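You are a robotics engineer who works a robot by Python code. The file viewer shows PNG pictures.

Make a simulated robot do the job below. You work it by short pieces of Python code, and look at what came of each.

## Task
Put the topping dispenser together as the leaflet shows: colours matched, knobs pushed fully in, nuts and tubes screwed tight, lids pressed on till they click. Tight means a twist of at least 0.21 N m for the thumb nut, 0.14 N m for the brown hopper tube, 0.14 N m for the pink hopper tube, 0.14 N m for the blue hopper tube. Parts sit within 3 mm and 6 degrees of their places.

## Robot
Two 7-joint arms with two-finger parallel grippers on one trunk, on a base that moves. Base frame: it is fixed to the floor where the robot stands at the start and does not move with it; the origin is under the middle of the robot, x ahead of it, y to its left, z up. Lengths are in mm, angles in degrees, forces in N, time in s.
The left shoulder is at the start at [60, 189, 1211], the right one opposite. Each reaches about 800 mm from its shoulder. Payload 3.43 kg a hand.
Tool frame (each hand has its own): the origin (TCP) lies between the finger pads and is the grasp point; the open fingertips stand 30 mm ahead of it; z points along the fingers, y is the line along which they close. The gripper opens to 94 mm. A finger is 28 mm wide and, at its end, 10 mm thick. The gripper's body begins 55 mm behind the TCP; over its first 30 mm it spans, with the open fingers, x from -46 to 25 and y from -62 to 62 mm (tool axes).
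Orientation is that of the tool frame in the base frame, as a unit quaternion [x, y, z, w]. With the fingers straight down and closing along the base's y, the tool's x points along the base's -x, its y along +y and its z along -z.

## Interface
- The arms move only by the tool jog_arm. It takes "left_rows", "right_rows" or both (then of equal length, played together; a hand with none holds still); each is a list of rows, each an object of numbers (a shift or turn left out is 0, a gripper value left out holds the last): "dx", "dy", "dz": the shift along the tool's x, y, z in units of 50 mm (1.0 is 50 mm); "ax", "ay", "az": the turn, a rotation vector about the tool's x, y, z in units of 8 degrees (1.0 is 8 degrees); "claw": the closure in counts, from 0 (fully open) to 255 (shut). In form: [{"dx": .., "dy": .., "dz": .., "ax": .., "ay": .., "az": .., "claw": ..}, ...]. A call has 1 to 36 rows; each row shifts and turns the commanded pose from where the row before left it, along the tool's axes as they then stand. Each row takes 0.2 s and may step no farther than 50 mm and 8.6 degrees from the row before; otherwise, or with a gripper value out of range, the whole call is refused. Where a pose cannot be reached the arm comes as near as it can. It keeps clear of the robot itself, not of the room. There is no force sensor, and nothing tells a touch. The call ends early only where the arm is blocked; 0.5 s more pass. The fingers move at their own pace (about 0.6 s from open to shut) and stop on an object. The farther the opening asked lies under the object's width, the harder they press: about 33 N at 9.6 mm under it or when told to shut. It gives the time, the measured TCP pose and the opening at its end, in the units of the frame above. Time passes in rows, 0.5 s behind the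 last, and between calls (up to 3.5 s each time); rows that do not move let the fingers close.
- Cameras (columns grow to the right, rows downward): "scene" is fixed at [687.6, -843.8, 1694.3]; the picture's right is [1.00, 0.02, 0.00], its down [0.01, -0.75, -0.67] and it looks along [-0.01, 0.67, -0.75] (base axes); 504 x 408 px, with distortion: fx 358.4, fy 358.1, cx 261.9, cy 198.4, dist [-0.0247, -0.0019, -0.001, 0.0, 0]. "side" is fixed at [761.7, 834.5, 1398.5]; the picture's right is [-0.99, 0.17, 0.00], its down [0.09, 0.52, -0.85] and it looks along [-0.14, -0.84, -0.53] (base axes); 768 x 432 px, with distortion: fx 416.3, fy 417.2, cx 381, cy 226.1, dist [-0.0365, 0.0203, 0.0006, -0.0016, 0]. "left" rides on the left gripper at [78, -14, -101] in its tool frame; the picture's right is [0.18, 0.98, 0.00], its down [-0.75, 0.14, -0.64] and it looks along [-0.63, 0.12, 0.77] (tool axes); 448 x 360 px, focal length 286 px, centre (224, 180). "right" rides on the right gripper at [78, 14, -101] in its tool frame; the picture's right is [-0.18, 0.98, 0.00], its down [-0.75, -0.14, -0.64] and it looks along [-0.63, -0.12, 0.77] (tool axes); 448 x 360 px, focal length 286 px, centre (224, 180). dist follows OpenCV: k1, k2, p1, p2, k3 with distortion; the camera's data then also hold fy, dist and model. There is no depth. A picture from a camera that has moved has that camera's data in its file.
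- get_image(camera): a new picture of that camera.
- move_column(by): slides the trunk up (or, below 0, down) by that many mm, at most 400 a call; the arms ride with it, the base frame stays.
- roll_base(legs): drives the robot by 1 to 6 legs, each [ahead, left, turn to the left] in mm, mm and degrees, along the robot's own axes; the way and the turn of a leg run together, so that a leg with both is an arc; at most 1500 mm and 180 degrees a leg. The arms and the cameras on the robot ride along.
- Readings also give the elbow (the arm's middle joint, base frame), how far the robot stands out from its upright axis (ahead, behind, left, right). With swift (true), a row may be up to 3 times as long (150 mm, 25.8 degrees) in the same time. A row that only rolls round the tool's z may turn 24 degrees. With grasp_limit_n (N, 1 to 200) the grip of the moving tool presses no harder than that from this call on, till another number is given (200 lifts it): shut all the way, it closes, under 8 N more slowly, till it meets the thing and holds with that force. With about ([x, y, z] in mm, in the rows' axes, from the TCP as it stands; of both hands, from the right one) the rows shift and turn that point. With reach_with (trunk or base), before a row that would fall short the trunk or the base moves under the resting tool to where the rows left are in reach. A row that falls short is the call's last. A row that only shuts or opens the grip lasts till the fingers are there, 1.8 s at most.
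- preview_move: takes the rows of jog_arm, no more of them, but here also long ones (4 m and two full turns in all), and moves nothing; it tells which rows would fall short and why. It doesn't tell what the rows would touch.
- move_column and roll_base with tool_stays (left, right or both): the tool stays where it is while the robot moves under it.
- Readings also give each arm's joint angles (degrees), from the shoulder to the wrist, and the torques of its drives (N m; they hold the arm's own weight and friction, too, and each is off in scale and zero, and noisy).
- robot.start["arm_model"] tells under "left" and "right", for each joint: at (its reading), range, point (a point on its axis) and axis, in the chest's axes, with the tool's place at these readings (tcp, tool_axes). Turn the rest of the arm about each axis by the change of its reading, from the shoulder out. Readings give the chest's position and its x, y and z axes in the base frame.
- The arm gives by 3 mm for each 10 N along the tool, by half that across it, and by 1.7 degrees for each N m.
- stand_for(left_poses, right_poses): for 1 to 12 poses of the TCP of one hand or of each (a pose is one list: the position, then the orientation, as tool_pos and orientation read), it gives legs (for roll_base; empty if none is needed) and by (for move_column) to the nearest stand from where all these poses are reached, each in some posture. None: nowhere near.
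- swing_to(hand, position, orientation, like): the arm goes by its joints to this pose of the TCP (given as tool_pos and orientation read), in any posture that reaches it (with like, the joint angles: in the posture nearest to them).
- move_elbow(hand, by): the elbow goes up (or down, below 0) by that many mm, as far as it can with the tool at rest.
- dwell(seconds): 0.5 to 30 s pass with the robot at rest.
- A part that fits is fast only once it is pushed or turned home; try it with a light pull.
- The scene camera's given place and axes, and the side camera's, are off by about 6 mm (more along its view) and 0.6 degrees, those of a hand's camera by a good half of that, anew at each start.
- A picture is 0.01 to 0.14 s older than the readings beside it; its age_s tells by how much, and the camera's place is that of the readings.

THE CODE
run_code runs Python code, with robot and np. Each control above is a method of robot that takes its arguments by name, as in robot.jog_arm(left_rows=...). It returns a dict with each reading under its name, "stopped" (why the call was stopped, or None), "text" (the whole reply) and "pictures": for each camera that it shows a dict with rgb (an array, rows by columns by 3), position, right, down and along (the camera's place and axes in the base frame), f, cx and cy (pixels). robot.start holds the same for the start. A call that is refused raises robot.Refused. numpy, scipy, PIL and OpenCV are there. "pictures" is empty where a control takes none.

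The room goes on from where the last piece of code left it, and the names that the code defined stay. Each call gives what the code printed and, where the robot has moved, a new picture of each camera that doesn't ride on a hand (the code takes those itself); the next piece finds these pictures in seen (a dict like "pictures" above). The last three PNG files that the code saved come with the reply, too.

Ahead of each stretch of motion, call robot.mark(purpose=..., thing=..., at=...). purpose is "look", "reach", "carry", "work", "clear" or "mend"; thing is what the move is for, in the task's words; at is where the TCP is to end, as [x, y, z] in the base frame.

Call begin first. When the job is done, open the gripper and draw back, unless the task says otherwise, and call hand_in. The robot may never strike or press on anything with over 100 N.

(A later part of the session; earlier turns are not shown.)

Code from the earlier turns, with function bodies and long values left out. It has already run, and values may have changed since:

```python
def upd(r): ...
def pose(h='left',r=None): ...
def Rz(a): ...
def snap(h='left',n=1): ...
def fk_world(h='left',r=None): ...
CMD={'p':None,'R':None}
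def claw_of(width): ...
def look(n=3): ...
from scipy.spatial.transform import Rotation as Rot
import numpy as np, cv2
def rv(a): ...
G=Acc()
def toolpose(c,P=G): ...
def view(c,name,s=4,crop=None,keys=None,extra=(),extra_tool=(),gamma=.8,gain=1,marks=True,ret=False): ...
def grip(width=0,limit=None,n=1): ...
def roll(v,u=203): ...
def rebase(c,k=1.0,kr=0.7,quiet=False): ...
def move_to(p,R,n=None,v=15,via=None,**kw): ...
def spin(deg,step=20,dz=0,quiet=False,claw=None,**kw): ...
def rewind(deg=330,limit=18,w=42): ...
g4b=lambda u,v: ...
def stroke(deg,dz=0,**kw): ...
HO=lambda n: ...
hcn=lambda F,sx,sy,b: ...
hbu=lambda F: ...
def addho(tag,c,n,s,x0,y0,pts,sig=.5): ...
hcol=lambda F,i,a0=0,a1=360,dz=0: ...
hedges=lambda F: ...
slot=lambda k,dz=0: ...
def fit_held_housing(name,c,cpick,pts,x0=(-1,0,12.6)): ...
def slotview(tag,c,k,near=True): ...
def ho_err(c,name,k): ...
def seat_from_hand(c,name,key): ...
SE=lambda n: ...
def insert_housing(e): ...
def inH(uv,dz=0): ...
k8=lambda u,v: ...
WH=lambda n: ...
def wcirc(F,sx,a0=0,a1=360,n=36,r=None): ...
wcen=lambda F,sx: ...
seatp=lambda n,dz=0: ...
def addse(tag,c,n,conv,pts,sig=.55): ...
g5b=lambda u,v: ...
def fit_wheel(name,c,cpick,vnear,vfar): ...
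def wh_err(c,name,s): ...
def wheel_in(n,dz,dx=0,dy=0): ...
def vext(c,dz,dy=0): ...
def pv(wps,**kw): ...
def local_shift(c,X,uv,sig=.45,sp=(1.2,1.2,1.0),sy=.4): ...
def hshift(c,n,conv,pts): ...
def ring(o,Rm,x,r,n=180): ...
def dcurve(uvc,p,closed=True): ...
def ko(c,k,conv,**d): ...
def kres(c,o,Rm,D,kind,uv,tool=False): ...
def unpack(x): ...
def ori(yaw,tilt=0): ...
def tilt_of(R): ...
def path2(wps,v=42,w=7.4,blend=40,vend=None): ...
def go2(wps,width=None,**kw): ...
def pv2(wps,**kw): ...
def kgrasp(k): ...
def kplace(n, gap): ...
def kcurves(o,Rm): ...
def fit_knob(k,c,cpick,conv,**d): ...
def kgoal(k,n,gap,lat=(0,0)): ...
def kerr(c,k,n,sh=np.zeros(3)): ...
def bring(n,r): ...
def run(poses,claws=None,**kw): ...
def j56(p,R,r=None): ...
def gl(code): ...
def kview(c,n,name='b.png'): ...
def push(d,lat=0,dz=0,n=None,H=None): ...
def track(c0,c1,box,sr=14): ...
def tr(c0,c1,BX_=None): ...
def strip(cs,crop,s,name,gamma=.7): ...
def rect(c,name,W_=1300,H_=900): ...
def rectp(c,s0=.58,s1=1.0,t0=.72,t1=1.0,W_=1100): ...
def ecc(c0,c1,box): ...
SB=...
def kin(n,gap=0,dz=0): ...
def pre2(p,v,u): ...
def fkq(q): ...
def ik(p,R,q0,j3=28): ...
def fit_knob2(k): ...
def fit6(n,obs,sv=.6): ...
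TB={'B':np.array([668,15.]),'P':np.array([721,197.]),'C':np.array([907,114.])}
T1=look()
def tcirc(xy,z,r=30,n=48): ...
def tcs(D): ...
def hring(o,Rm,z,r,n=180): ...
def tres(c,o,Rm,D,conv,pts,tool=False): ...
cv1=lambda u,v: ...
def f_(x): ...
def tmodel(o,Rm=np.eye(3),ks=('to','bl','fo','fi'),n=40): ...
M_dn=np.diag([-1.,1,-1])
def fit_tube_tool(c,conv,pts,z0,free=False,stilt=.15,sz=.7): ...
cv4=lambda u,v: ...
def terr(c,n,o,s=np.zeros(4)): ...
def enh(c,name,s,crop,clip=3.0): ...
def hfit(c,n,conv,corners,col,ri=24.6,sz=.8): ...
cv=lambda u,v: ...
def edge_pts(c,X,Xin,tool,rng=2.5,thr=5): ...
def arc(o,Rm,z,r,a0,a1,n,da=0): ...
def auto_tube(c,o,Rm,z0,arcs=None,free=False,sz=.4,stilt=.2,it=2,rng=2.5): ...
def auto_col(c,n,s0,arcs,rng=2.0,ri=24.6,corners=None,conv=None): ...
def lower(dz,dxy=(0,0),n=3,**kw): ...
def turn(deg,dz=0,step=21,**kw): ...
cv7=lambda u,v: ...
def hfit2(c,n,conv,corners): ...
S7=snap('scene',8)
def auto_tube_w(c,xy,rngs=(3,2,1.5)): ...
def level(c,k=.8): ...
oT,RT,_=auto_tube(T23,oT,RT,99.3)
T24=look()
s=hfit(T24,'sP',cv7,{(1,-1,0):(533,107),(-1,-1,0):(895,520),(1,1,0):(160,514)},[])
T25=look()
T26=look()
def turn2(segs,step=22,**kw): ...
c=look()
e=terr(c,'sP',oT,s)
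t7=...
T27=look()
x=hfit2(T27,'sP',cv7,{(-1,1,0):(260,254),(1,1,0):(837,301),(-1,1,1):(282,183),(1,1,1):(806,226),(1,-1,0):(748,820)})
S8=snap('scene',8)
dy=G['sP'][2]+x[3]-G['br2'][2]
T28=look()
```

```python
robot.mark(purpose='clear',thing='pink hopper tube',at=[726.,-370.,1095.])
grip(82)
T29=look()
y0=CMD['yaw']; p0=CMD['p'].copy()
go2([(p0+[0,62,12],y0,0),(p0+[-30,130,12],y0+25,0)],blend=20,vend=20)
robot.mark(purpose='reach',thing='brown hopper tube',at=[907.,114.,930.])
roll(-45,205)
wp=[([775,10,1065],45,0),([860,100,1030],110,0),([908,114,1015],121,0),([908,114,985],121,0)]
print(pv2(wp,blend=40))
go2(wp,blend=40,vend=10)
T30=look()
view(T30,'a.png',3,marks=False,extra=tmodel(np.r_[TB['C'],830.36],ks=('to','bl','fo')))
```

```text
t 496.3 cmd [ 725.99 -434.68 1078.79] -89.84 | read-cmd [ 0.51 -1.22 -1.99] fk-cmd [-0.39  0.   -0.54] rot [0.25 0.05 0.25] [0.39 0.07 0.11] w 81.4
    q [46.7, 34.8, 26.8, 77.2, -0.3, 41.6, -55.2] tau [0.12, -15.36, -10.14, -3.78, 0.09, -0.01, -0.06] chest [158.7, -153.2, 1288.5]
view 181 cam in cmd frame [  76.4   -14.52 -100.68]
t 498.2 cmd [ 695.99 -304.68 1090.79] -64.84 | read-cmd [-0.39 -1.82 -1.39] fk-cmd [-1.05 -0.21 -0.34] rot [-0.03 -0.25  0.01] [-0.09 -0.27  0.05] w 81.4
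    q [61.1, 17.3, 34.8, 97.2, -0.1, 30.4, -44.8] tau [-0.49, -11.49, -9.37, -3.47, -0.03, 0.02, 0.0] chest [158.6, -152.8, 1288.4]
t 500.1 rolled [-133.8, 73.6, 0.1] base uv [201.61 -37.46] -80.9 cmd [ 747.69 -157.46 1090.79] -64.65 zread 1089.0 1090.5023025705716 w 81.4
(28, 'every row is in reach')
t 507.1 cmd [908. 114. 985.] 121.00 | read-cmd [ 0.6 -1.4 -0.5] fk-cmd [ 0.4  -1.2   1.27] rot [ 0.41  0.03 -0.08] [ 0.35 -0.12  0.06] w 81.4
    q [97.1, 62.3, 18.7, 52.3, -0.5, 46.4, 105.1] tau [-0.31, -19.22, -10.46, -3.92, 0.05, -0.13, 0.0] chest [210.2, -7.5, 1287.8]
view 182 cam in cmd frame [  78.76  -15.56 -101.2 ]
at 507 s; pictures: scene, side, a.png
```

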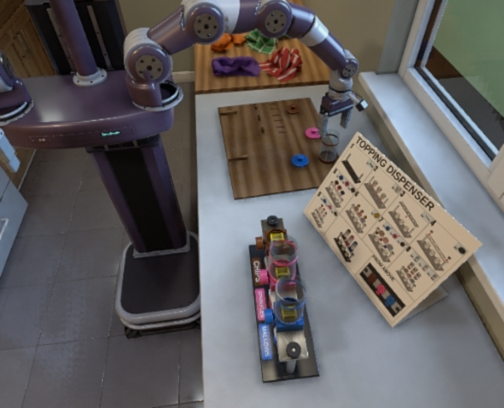

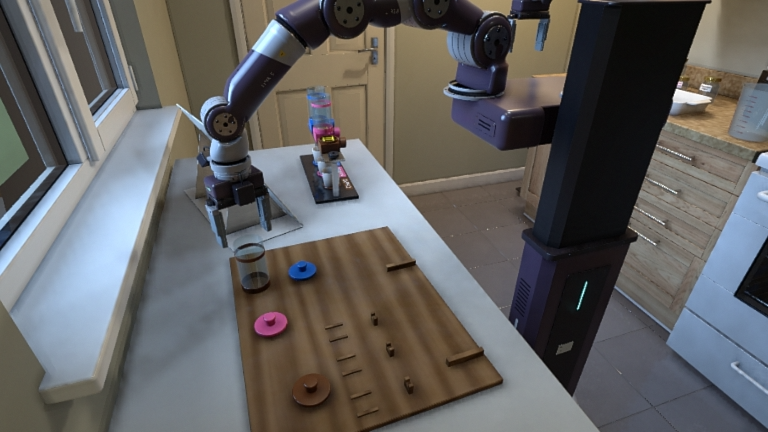

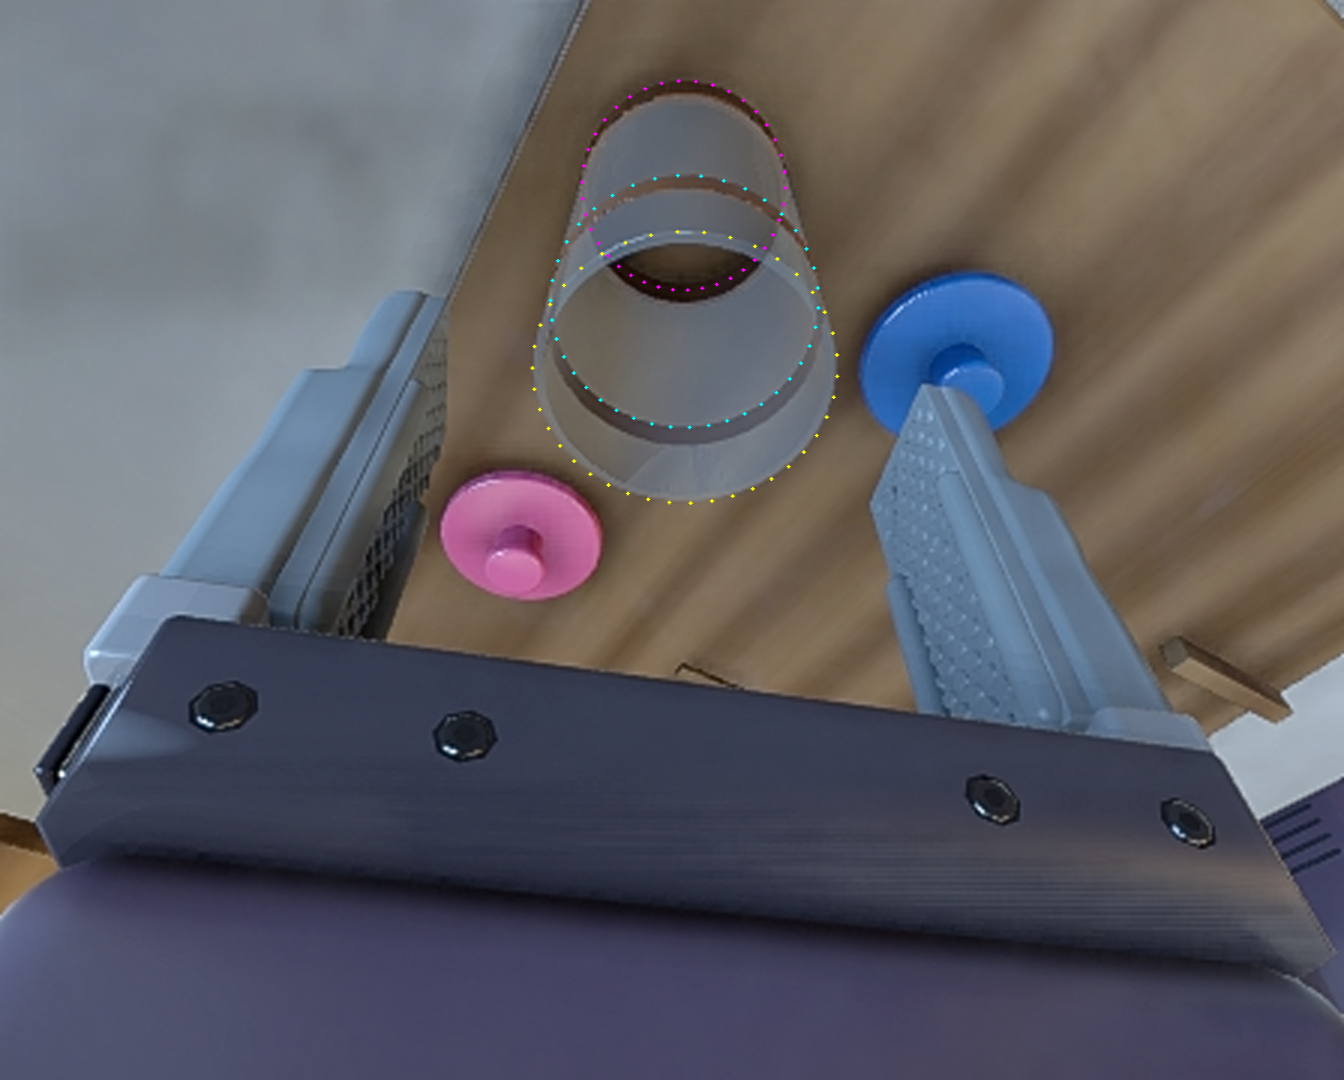

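```python
xC=auto_tube_w(T30,TB['C'])
rebase(T30,.9,.8)
go2([(np.r_[xC[:2],xC[2]+99.5],121,0)],v=20,vend=6)
T31=look(); tp,tR=toolpose(T31); x_=auto_tube_w(T31,xC[:2]); o_=tR.T@(x_-tp); print('foot in tool',o_,'band level',tR.T@(x_+[0,0,90]-tp),'lean',tR[:2,2]*1000)
view(T31,'a.png',5,crop=(140,30,300,240),marks=False,extra=tmodel(x_,ks=('to','bl','fo')))
```

```text
tube [906.84 114.15 829.43] n 107 median px 0.13
rebase [ 1.1  -0.43  0.16] [ 0.37 -0.01 -0.03]
t 508.4 cmd [906.84 114.15 928.93] 121.00 | read-cmd [-0.64 -1.25 -1.53] fk-cmd [-1.07 -0.44  0.37] rot [-0.23 -0.4   0.08] [-0.16 -0.38  0.02] w 81.4
    q [97.5, 71.0, 18.2, 47.2, 0.3, 43.2, 104.1] tau [-0.15, -19.45, -10.44, -3.95, 0.08, -0.13, -0.03] chest [210.1, -7.5, 1287.7]
view 183 cam in cmd frame [  77.07  -13.61 -101.27]
tube [906.39 113.85 829.33] n 100 median px 0.15
foot in tool [-0.63  0.18 98.87] band level [-0.13 -0.09  8.87] lean [ 5.42 -3.2 ]
at 508 s; pictures: scene, side, a.png
```

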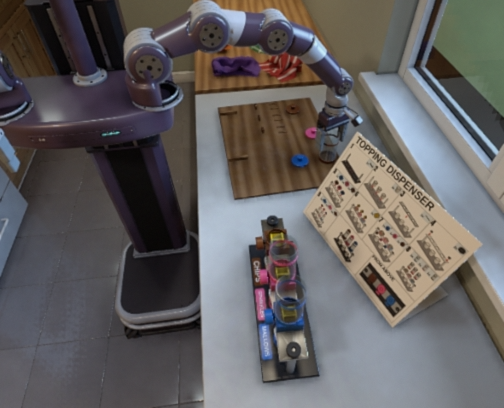

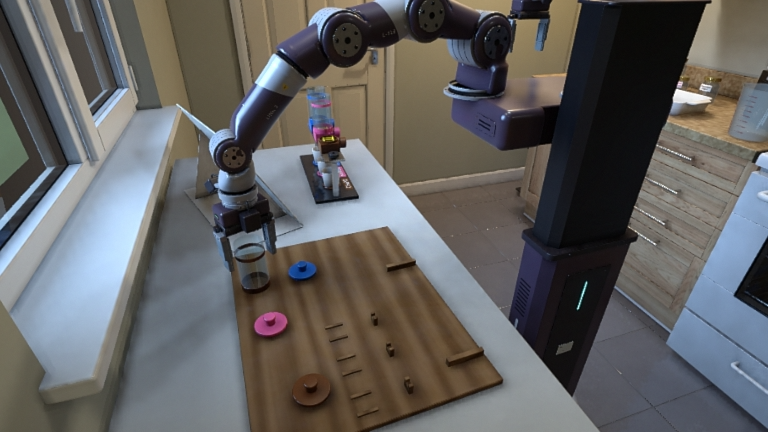

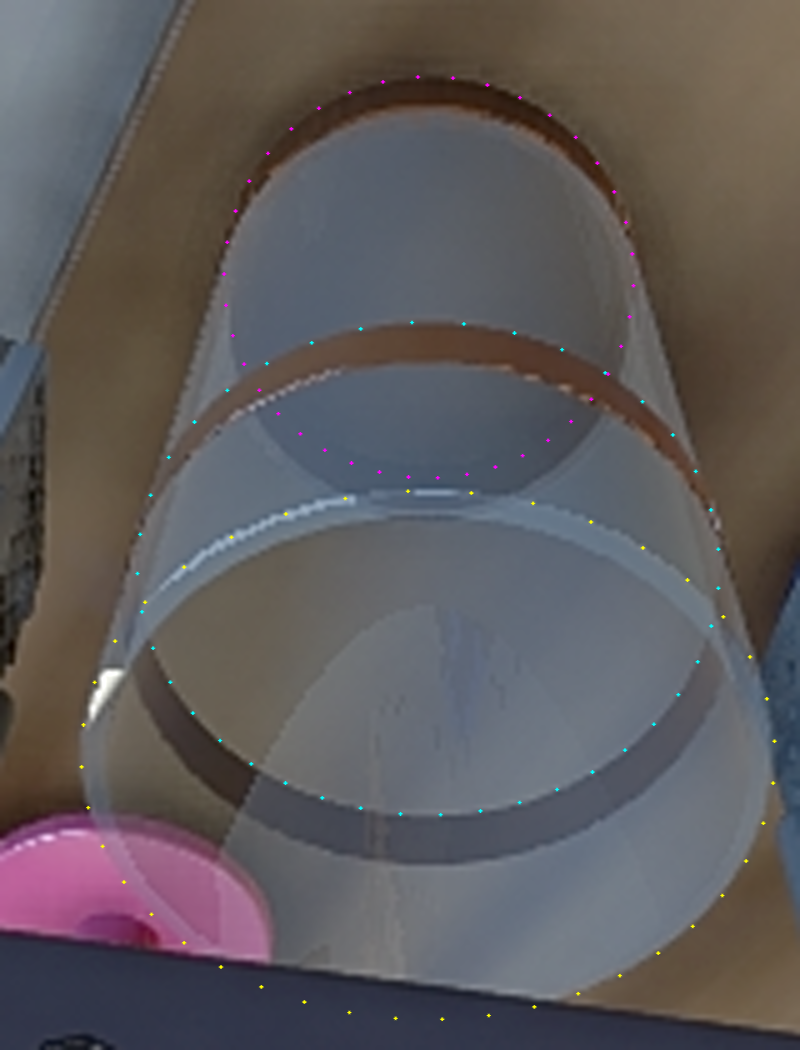

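```python
grip(0,18)
sC_=np.r_[G['sC'][:2],0]+Rz(7)@np.array([.3,0,0])
robot.mark(purpose='carry',thing='brown hopper tube onto the brown housing',at=[float(sC_[0]),float(sC_[1]),1082.])
p0=CMD['p'].copy()
wp=[([p0[0]-2,p0[1],990],121,0),([770,10,1080],121,0),([712,-200,1108],121,0),([sC_[0],sC_[1],1106],121,0),([sC_[0],sC_[1],1091],121,0)]
print(pv2(wp,blend=70))
go2(wp,blend=70,vend=6)
T32=look(); oT,RT,_=auto_tube(T32,np.array([-.6,0,99.]),M_dn,99.0); terr(T32,'sC',oT)
view(T32,'b.png',7,crop=(150,10,300,160),marks=False,gamma=.7)
```

```text
t 509.9 cmd [906.84 114.15 928.93] 121.00 | read-cmd [-0.34 -1.05 -1.23] fk-cmd [-0.28 -0.56  1.16] rot [-0.21 -0.14  0.08] [-0.28 -0.21 -0.01] w 58.1
    q [97.5, 71.3, 17.9, 46.8, 0.4, 43.8, 104.0] tau [0.41, -18.42, -10.44, -4.06, 0.14, 0.01, -0.08] chest [210.1, -7.6, 1287.8]
(17, 'every row is in reach')
t 514.9 cmd [ 715.19 -342.23 1091.  ] 121.00 | read-cmd [-0.79 -1.27 -0.9 ] fk-cmd [-1.56 -0.25  1.54] rot [0.   0.   0.08] [-0.14 -0.11  0.1 ] w 57.7
    q [36.0, 29.8, 28.5, 81.1, 0.0, 40.4, 165.9] tau [0.3, -15.2, -10.18, -3.7, 0.09, -0.09, -0.08] chest [209.4, -8.0, 1288.5]
view 184 cam in cmd frame [  78.65  -13.88 -101.4 ]
foot [-0.6   0.01 99.04] tilt [-0.03 -0.15] n 121 median px 0.2 
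foot - housing top centre [-0.51 -0.39 14.44] tool axis lean [ 0.11 -1.01]
at 515 s; pictures: scene, side, b.png
```

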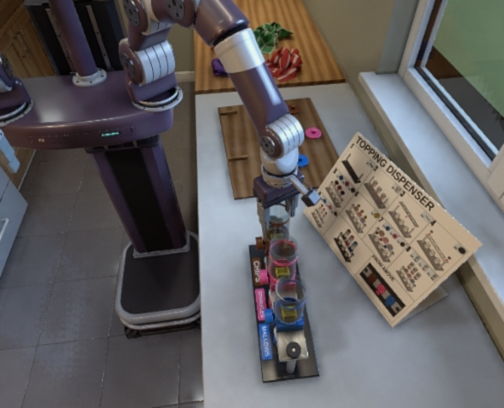

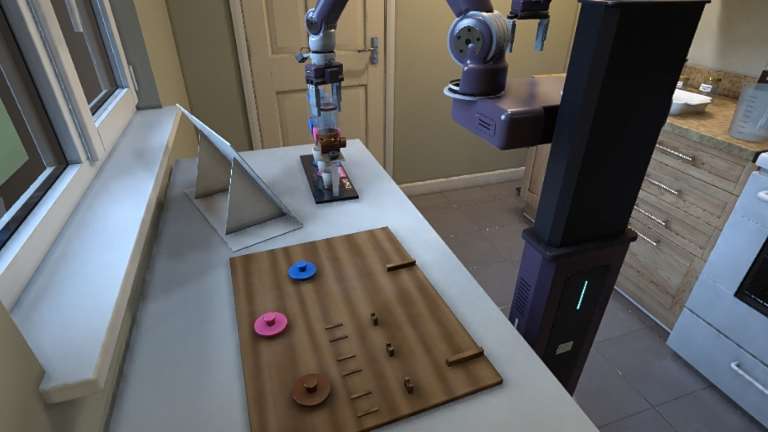

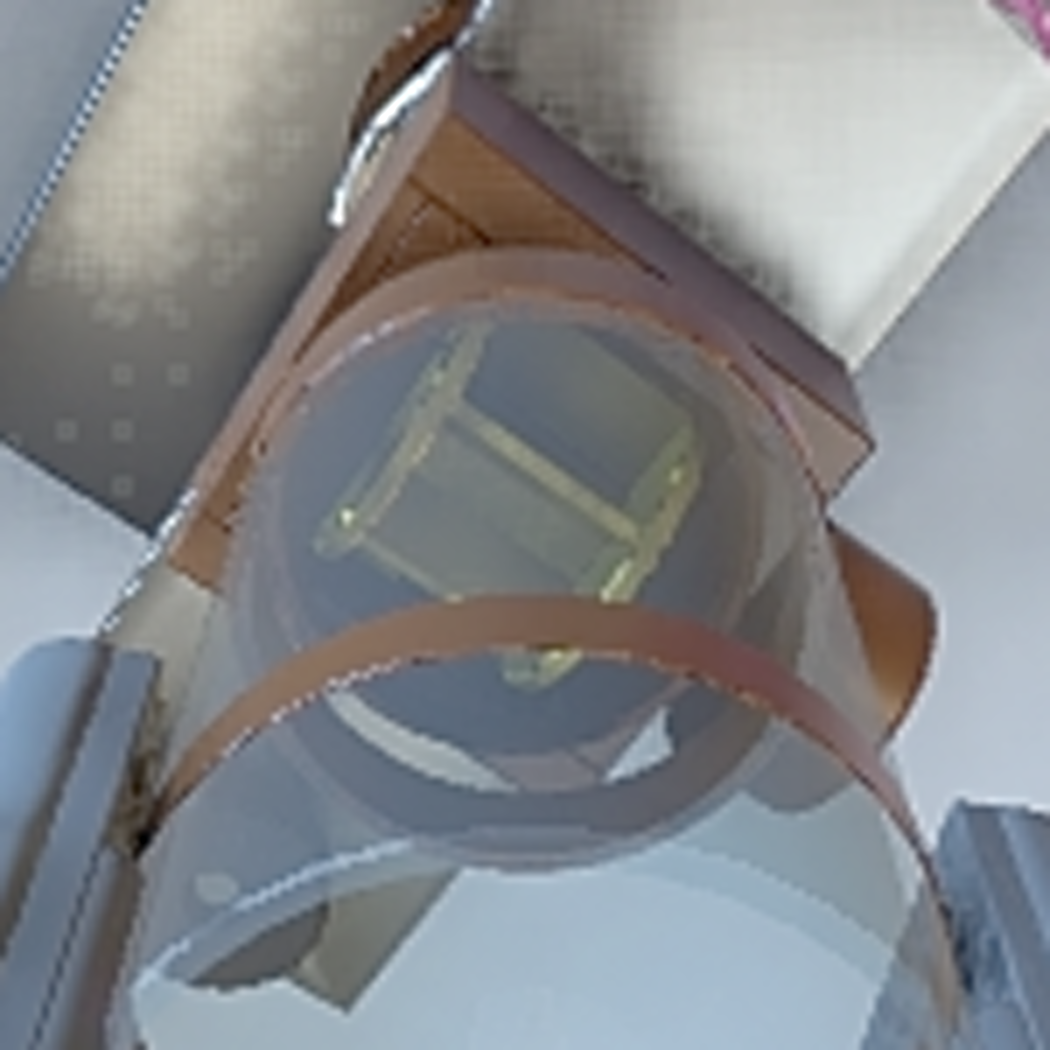

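```python
cP={(1,-1,0):(449,110),(-1,-1,0):(877,446),(1,1,0):(164,563),(-1,-1,1):(851,370)}
s=hfit(T32,'sC',cv7,cP,[]); e=terr(T32,'sC',oT,s); hfit2(T32,'sC',cv7,cP)
move_to(CMD['p']-np.array([.6*e[0],.6*e[1],e[2]-9.4]),CMD['R'],n=4)
T33=look(); terr(T33,'sC',oT,s)
view(T33,'b.png',7,crop=(150,10,300,160),marks=False,gamma=.7)
```

```text
housing shift [ 0.26  0.79  0.79 -0.68 24.6 ] rms 0.7422166138373704
foot - housing top centre [-0.77 -1.18 13.65] tool axis lean [ 0.11 -1.01]
sC shift [ 0.27  0.8   0.78 -0.72] in bridge axes [ 1.26 94.53] yaw against bridge -0.52
t 516.0 cmd [ 715.65 -341.52 1086.75] 121.00 | read-cmd [-0.65 -1.38 -1.25] fk-cmd [-1.21  1.24  0.52] rot [0.   0.   0.08] [-0.14 -0.11  0.1 ] w 57.7
    q [36.3, 30.2, 28.8, 81.2, 0.0, 39.6, 165.6] tau [0.18, -15.45, -10.1, -3.71, 0.07, -0.13, -0.03] chest [209.3, -8.1, 1288.5]
view 185 cam in cmd frame [ 76.5  -14.17 -99.75]
foot - housing top centre [-0.52  0.57  8.39] tool axis lean [ 0.09 -1.18]
at 516 s; pictures: scene, side, b.png
```

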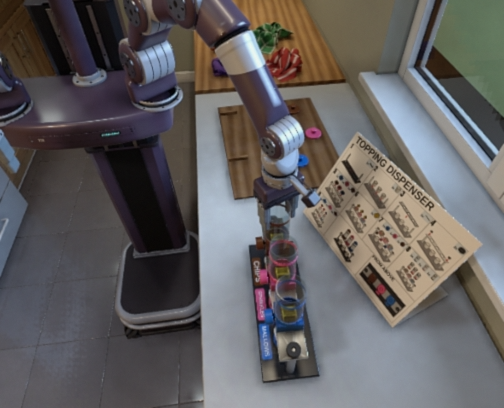

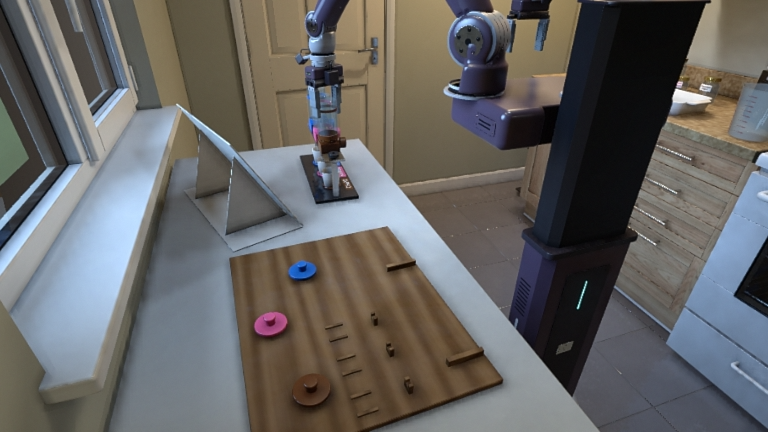

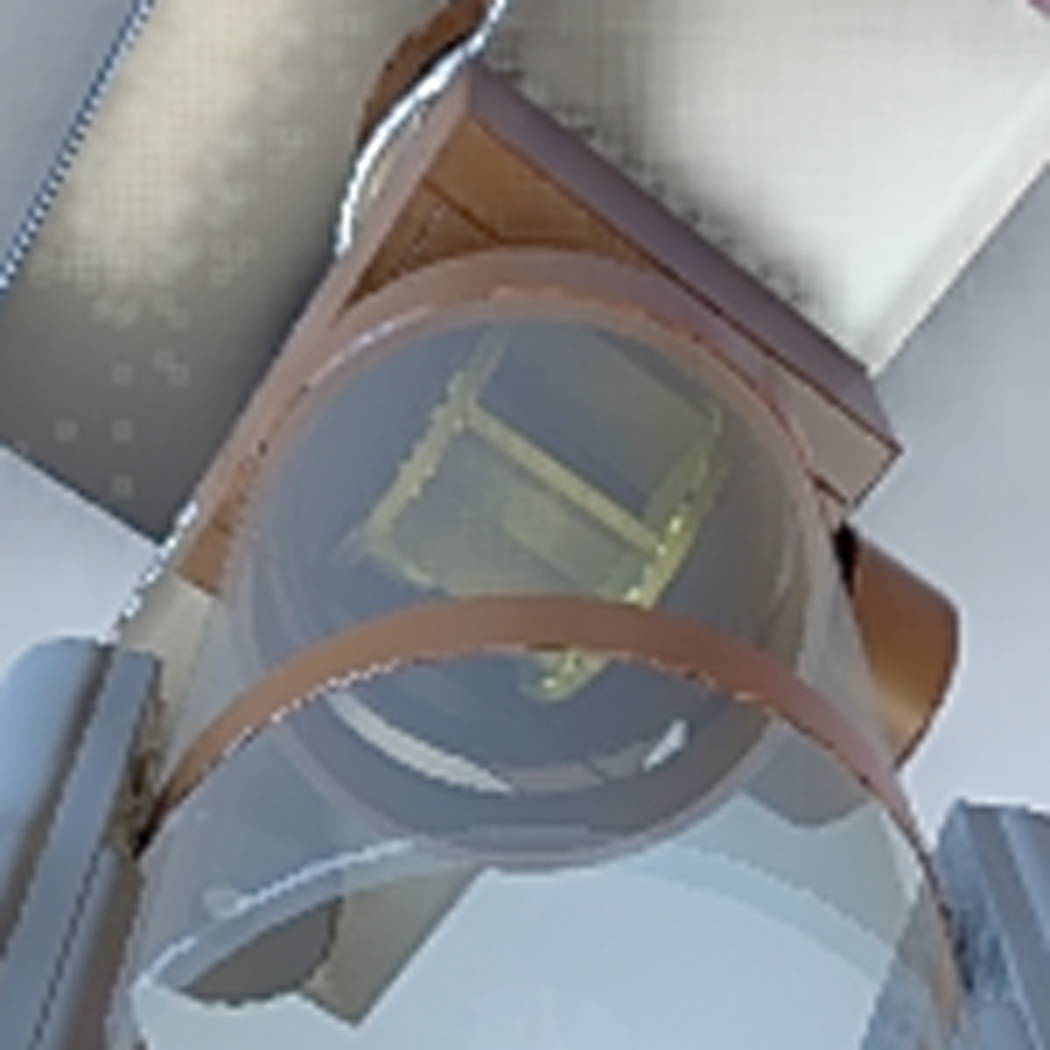

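```python
s=hfit(T33,'sC',cv7,{(1,-1,0):(468,112),(-1,-1,0):(903,451),(1,1,0):(175,570),(-1,-1,1):(870,372)},[]); e=terr(T33,'sC',oT,s)
assert np.hypot(*e[:2])<1.2
p0=CMD['p'].copy(); d_=-.7*np.r_[e[:2],0]
r=move_to(p0+d_-[0,0,e[2]-4.4],CMD['R'],n=4,via=[p0+d_-[0,0,.3]]); T34=look(); terr(T34,'sC',oT,s)
robot.mark(purpose='work',thing='screw the brown hopper tube tight',at=[float(CMD['p'][0]),float(CMD['p'][1]),1077.5])
t7=turn(90,.7); T35=look(); terr(T35,'sC',oT,s)
view(T34,'a.png',7,crop=(150,10,300,160),marks=False,gamma=.7); view(T35,'b.png',7,crop=(150,10,300,160),marks=False,gamma=.7)
```

```text
housing shift [-0.19  0.51  0.31 -0.64 24.6 ] rms 0.504224054843592
foot - housing top centre [-0.07  0.85  8.87] tool axis lean [ 0.09 -1.18]
t 516.9 cmd [ 715.7  -342.12 1082.28] 121.00 | read-cmd [-1.3  -1.58  0.12] fk-cmd [-0.94  0.87  2.2 ] rot [0.   0.   0.08] [-0.1  -0.16  0.03] w 57.7
    q [36.2, 30.7, 28.9, 80.8, -0.1, 39.4, 165.7] tau [-0.21, -15.22, -9.9, -3.69, -0.03, -0.25, 0.0] chest [209.2, -7.9, 1288.6]
view 186 cam in cmd frame [  77.51  -14.68 -100.22]
foot - housing top centre [0.2  0.03 5.5 ] tool axis lean [ 0.25 -0.07]
t 518.6 yaw 31.0 lag -0.01 z 1081.3 dev [-2.25 -0.28 -0.28] j7 75.8 tau [-0.32, -14.88, -9.91, -3.87, -0.09, -0.33, -0.03] w 57.7
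view 187 cam in cmd frame [  78.55  -14.61 -101.12]
foot - housing top centre [ 0.23 -0.47  4.32] tool axis lean [0.28 2.88]
at 519 s; pictures: scene, side, a.png, b.png
```

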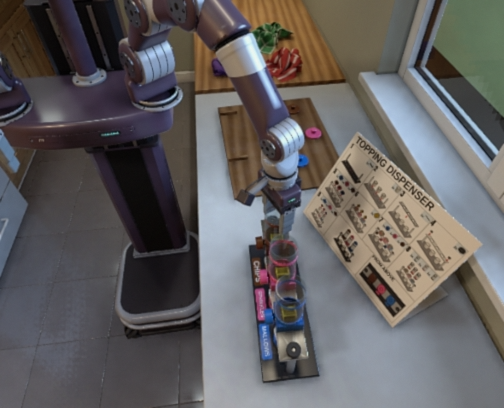

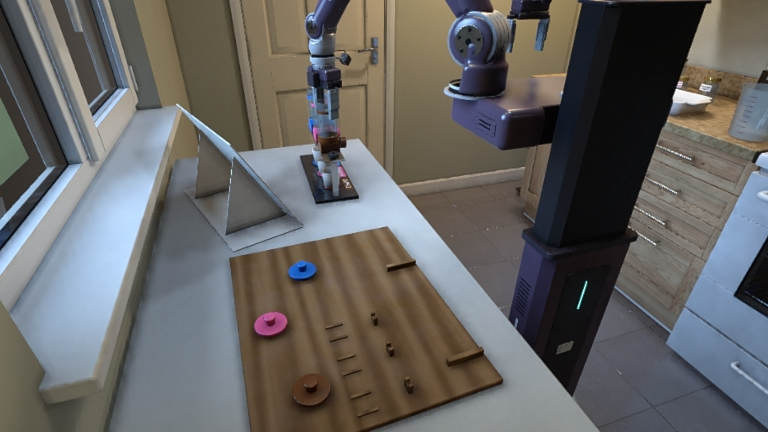

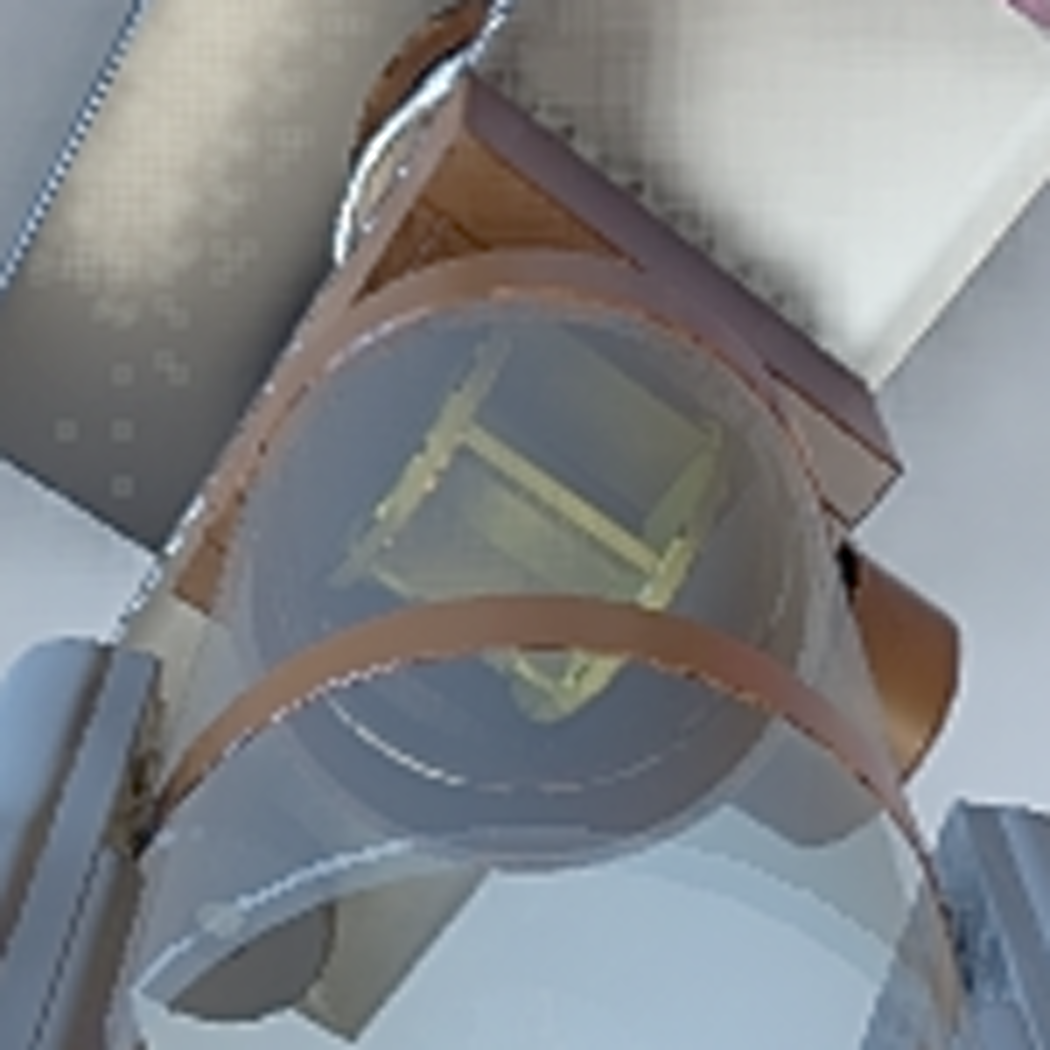

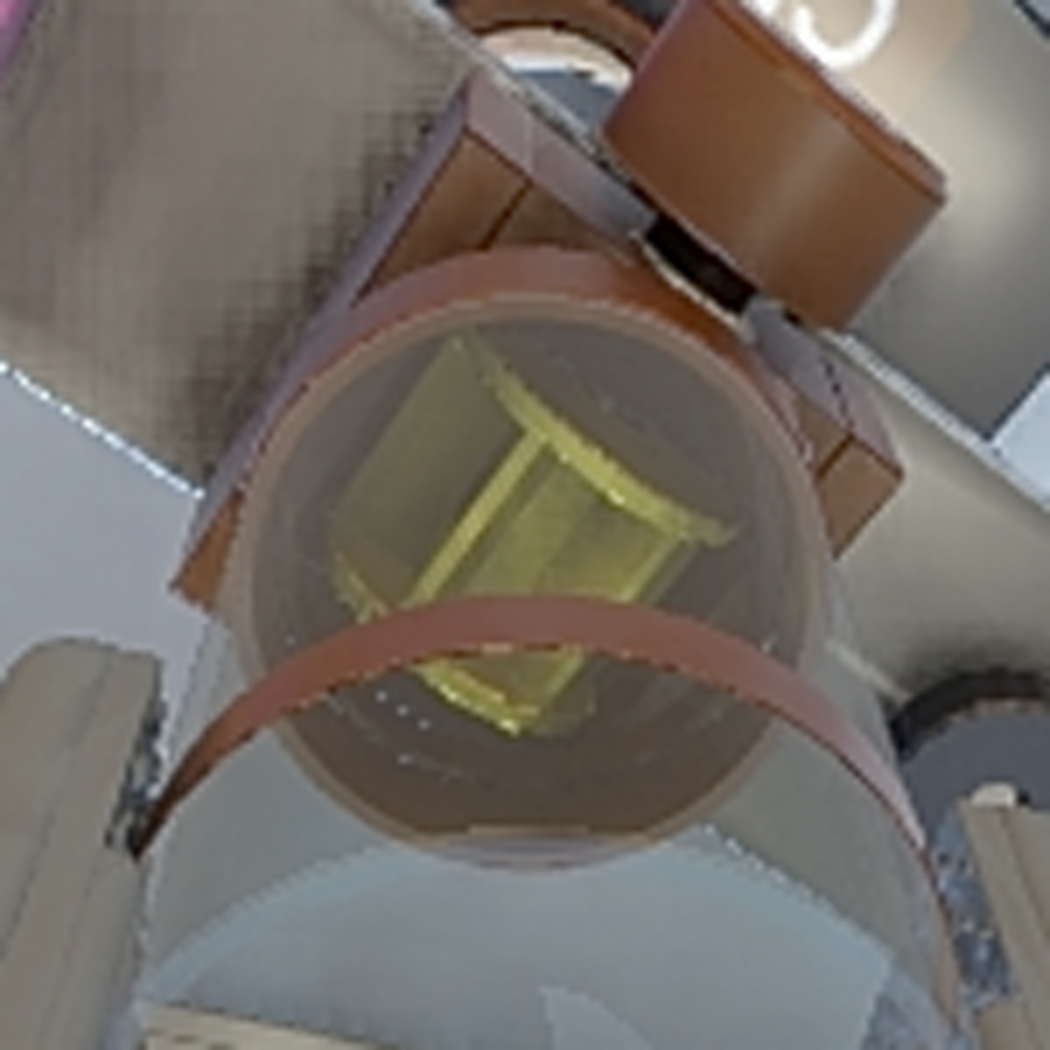

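```python
t7=turn2([(121,1.0),(121,.9)]); c=look(); e=terr(c,'sC',oT,s)
assert t7>-.2 and 1.0<e[2]<4.2
rewind(330,18,71)
t7=turn2([(184,1.4)])
for i in range(6):
    if t7<-.3: break
    t7=turn(16,0,step=24)
T36=look(); terr(T36,'sC',oT,s)
view(T36,'b.png',7,crop=(150,10,300,160),marks=False,gamma=.7)
```

```text
t 521.7 yaw -211.0 lag 0.10 z 1078.7 dev [-1.42  0.54 -1.01] j7 -166.0 tau [0.15, -15.87, -11.29, -4.82, 0.04, -0.47, -0.01] w 57.7
view 188 cam in cmd frame [ 77.21 -14.8  -99.82]
foot - housing top centre [-0.44  0.8   1.32] tool axis lean [0.06 2.42]
t 526.6 cmd [ 715.7  -342.12 1079.68] 119.00 | read-cmd [-0.7  -1.18 -1.48] fk-cmd [-0.79  1.44  0.38] rot [ 0.06  0.1  -0.02] [0.   0.04 0.  ] w 58.4
    q [36.3, 31.2, 29.0, 80.7, 0.0, 39.1, 163.5] tau [-0.01, -14.94, -10.71, -4.21, 0.02, 0.0, -0.07] chest [209.5, -8.2, 1288.5]
t 528.9 yaw -65.0 lag 0.04 z 1077.8 dev [-2.1  -0.15 -0.48] j7 -20.4 tau [0.57, -15.51, -11.0, -4.52, -0.09, -0.2, -0.01] w 58.2
t 529.4 yaw -81.0 lag 0.32 z 1077.6 dev [-1.38 -0.02 -0.64] j7 -36.6 tau [0.21, -16.47, -11.37, -4.83, -0.5, -0.47, -0.15] w 58.2
t 530.1 yaw -97.0 lag 1.33 z 1077.3 dev [-1.49  0.85 -0.98] j7 -51.5 tau [-0.55, -16.99, -11.11, -4.4, -0.85, -0.41, -0.73] w 58.1
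view 189 cam in cmd frame [ 79.01 -15.54 -99.42]
foot - housing top centre [-0.43 -0.33 -0.02] tool axis lean [-4.07 -1.8 ]
at 530 s; pictures: scene, side, b.png
```

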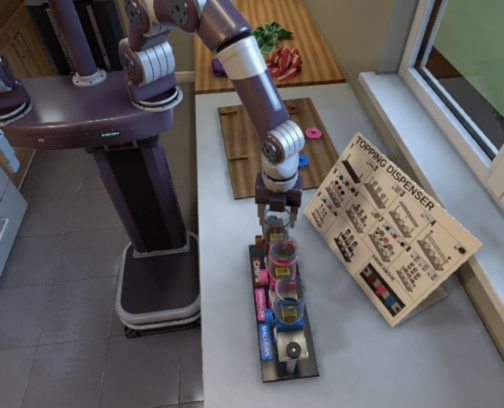

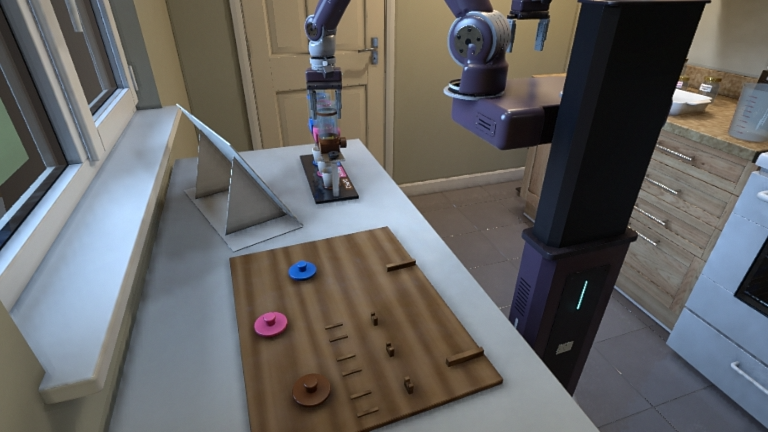

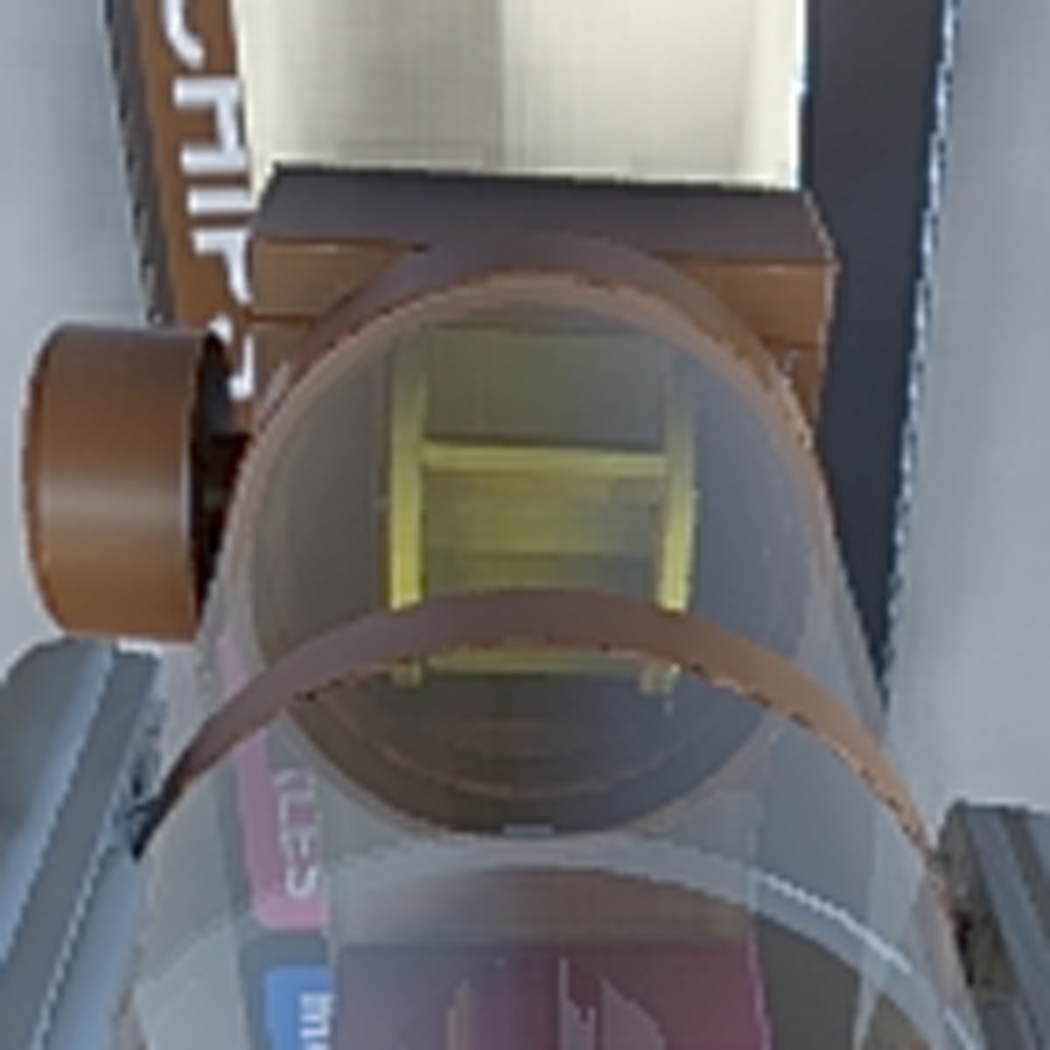

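```python
x=hfit2(T36,'sC',cv7,{(-1,1,0):(252,238),(1,1,0):(836,268),(-1,1,1):(277,164),(1,1,1):(809,191)})
dy=G['sC'][2]+x[3]-G['br2'][2]
assert -6<dy<-1
spin(dy-1.2); T37=look()
view(T37,'b.png',5,crop=(150,10,300,160),marks=False,gamma=.7)
view(T30,'a.png',7,crop=(140,80,360,210),marks=False,gamma=.8)
view(T1,'c.png',9,crop=(0,0,80,65),marks=False,gamma=.8)
print({k:G[k] for k in('lidB','lidP','lidC')})
```

```text
sC shift [-0.51  1.59  0.24 -4.28] in bridge axes [ 0.57 95.41] yaw against bridge -4.08
t 531.1 yaw -91.7 lag 0.14 z 1077.4 d [-1.04  0.34 -0.85] j7 -46.8 tau [0.46, -15.88, -10.87, -4.3, -0.01, -0.02, -0.06] w 58.1
view 190 cam in cmd frame [ 77.84 -13.65 -99.22]
{'lidB': array([807.17,  92.18]), 'lidP': array([867.88, 247.  ]), 'lidC': array([797.28, 402.84])}
at 531 s; pictures: scene, side, b.png, a.png, c.png
```

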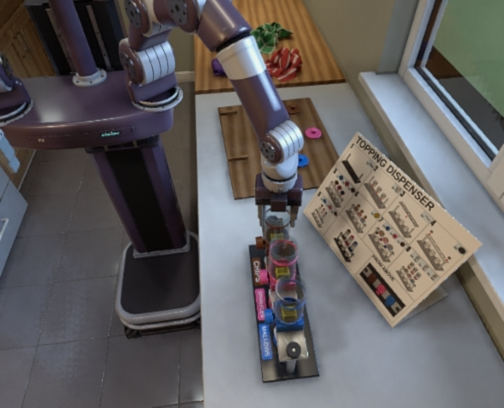

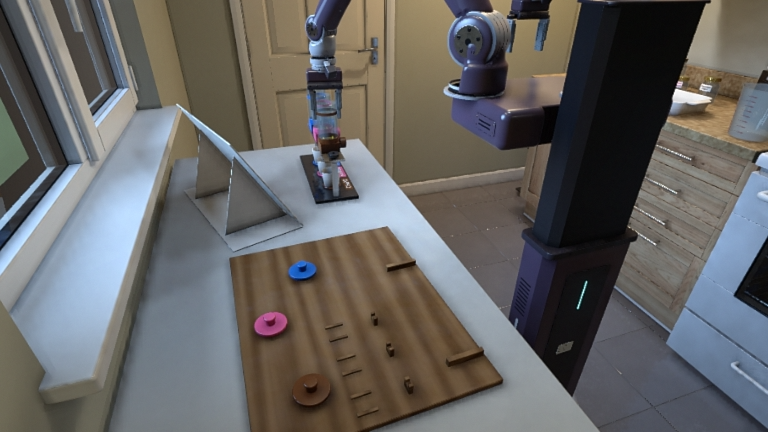

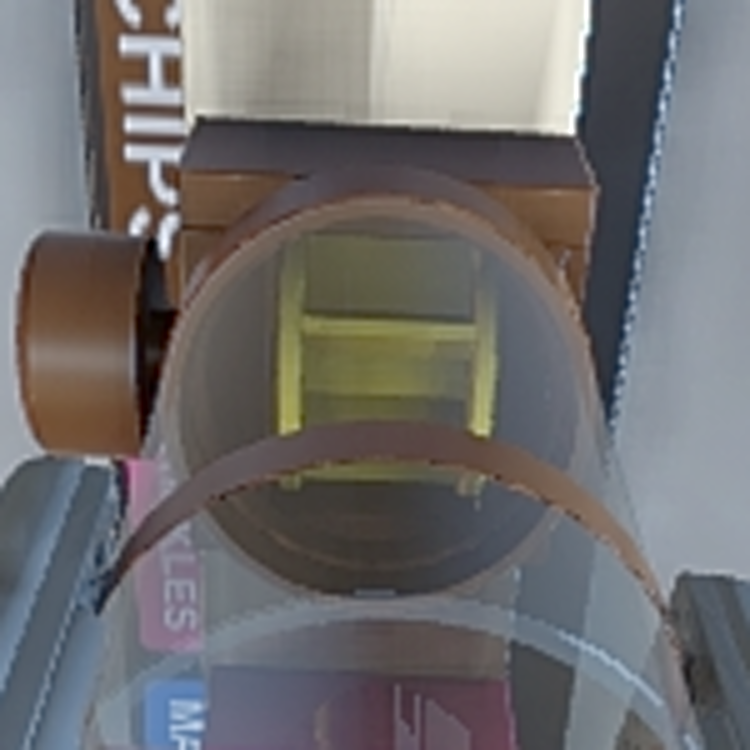

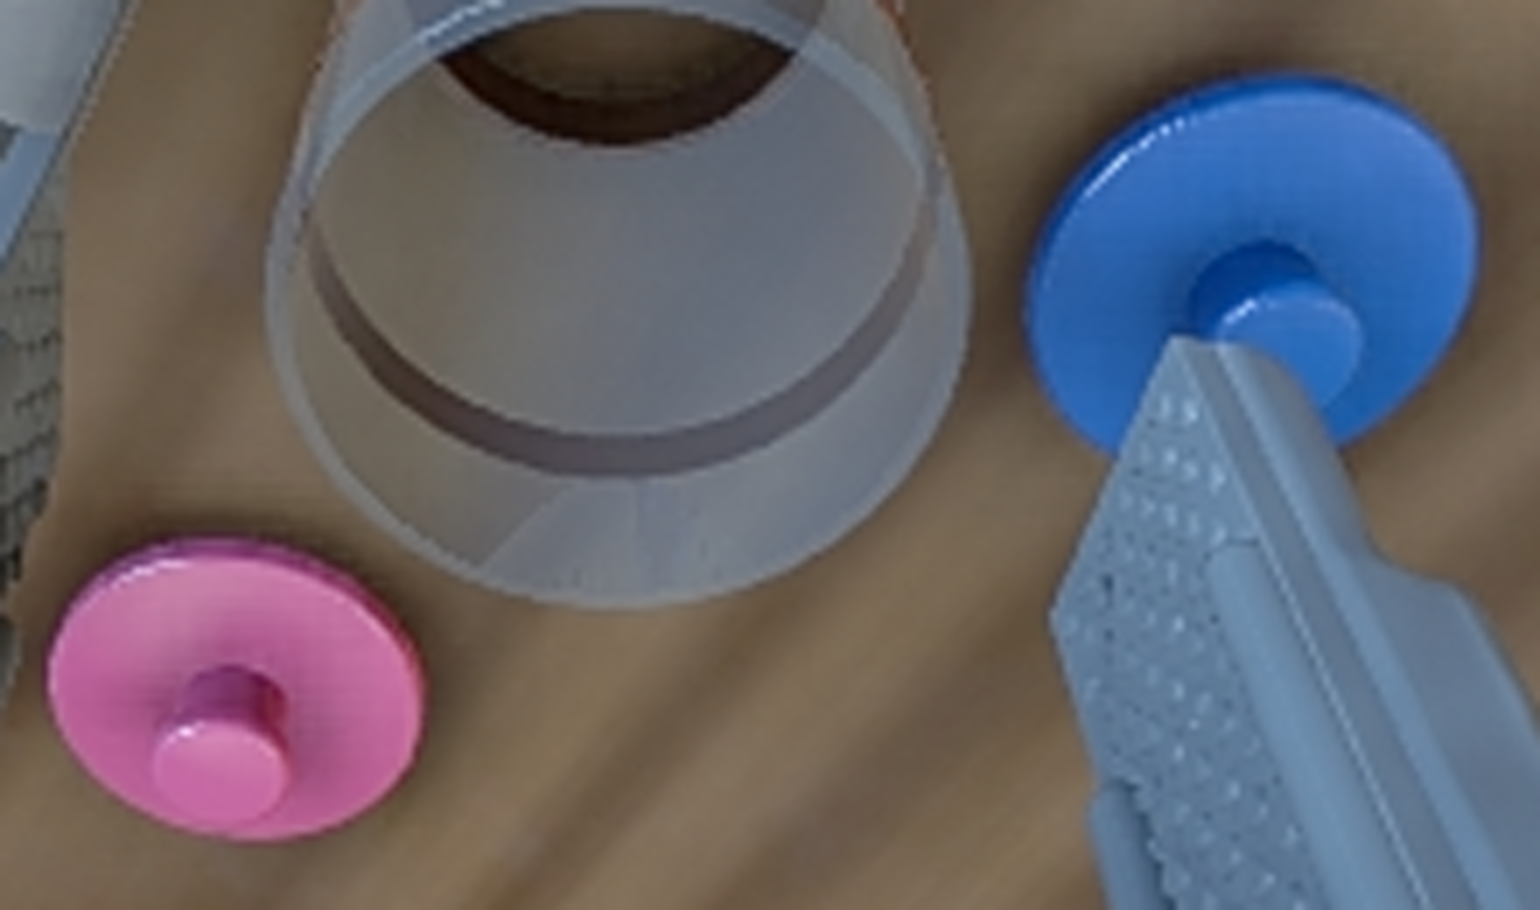

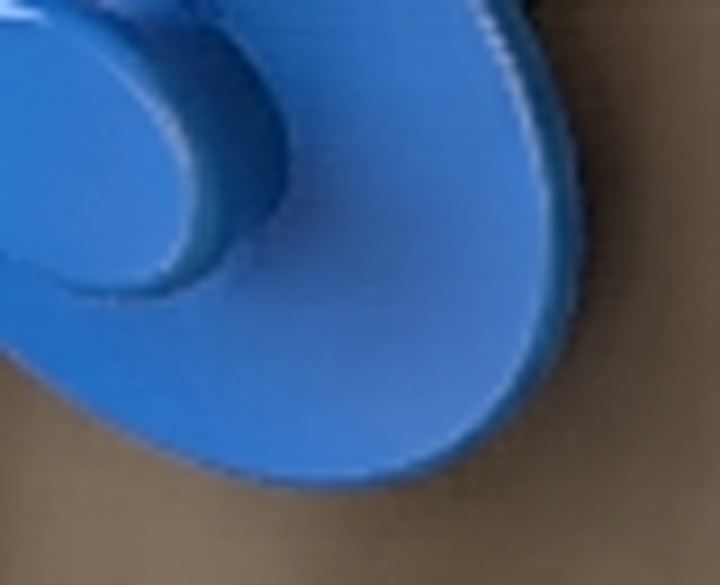

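```python
robot.mark(purpose='clear',thing='brown hopper tube',at=[716.,-278.,1090.])
grip(82); T38=look()
y0=CMD['yaw']; p0=CMD['p'].copy(); lB=G['lidB']; YL=-85
robot.mark(purpose='reach',thing='blue lid',at=[float(lB[0]),float(lB[1]),871.])
wp=[(p0+[2,66,10],y0,0),([745,-120,1060],YL,0),([lB[0]-8,lB[1]-20,965],YL,0),([lB[0],lB[1],915],YL,0)]
ps=path2(wp,blend=30,vend=10); cl=[None]*len(ps); i_=next(i for i,(p_,R_) in enumerate(ps) if p_[1]>p0[1]+110); cl[i_]=claw_of(38)
CMD['yaw']=YL; run(ps,cl)
L1=look()
view(L1,'a.png',8,crop=(160,40,290,170),marks=False,gamma=.8)
```

```text
t 531.7 cmd [ 715.7  -342.12 1078.28] -91.72 | read-cmd [ 1.   -0.88 -1.28] fk-cmd [-1.05  0.8   1.42] rot [0.  0.  0.1] [-0.03 -0.09  0.15] w 81.9
    q [36.2, 31.4, 28.8, 80.8, -0.1, 38.9, -46.9] tau [-0.22, -14.68, -9.95, -3.66, 0.04, -0.06, -0.01] chest [209.3, -8.0, 1288.6]
view 191 cam in cmd frame [  76.62  -14.41 -100.12]
t 535.8 cmd [807.17  92.18 915.  ] -85.00 | read-cmd [-0.47 -2.38 -2.1 ] fk-cmd [-0.62 -1.81 -0.37] rot [ 0.1  -0.4  -0.06] [ 0.   -0.44 -0.01] w 37.6
    q [98.4, 52.3, 35.1, 70.5, 0.2, 21.6, -102.8] tau [-0.09, -16.68, -8.9, -2.33, 0.03, -0.14, -0.04] chest [209.7, -8.5, 1287.9]
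view 192 cam in cmd frame [ 77.12 -15.   -99.9 ]
at 536 s; pictures: scene, side, a.png
```

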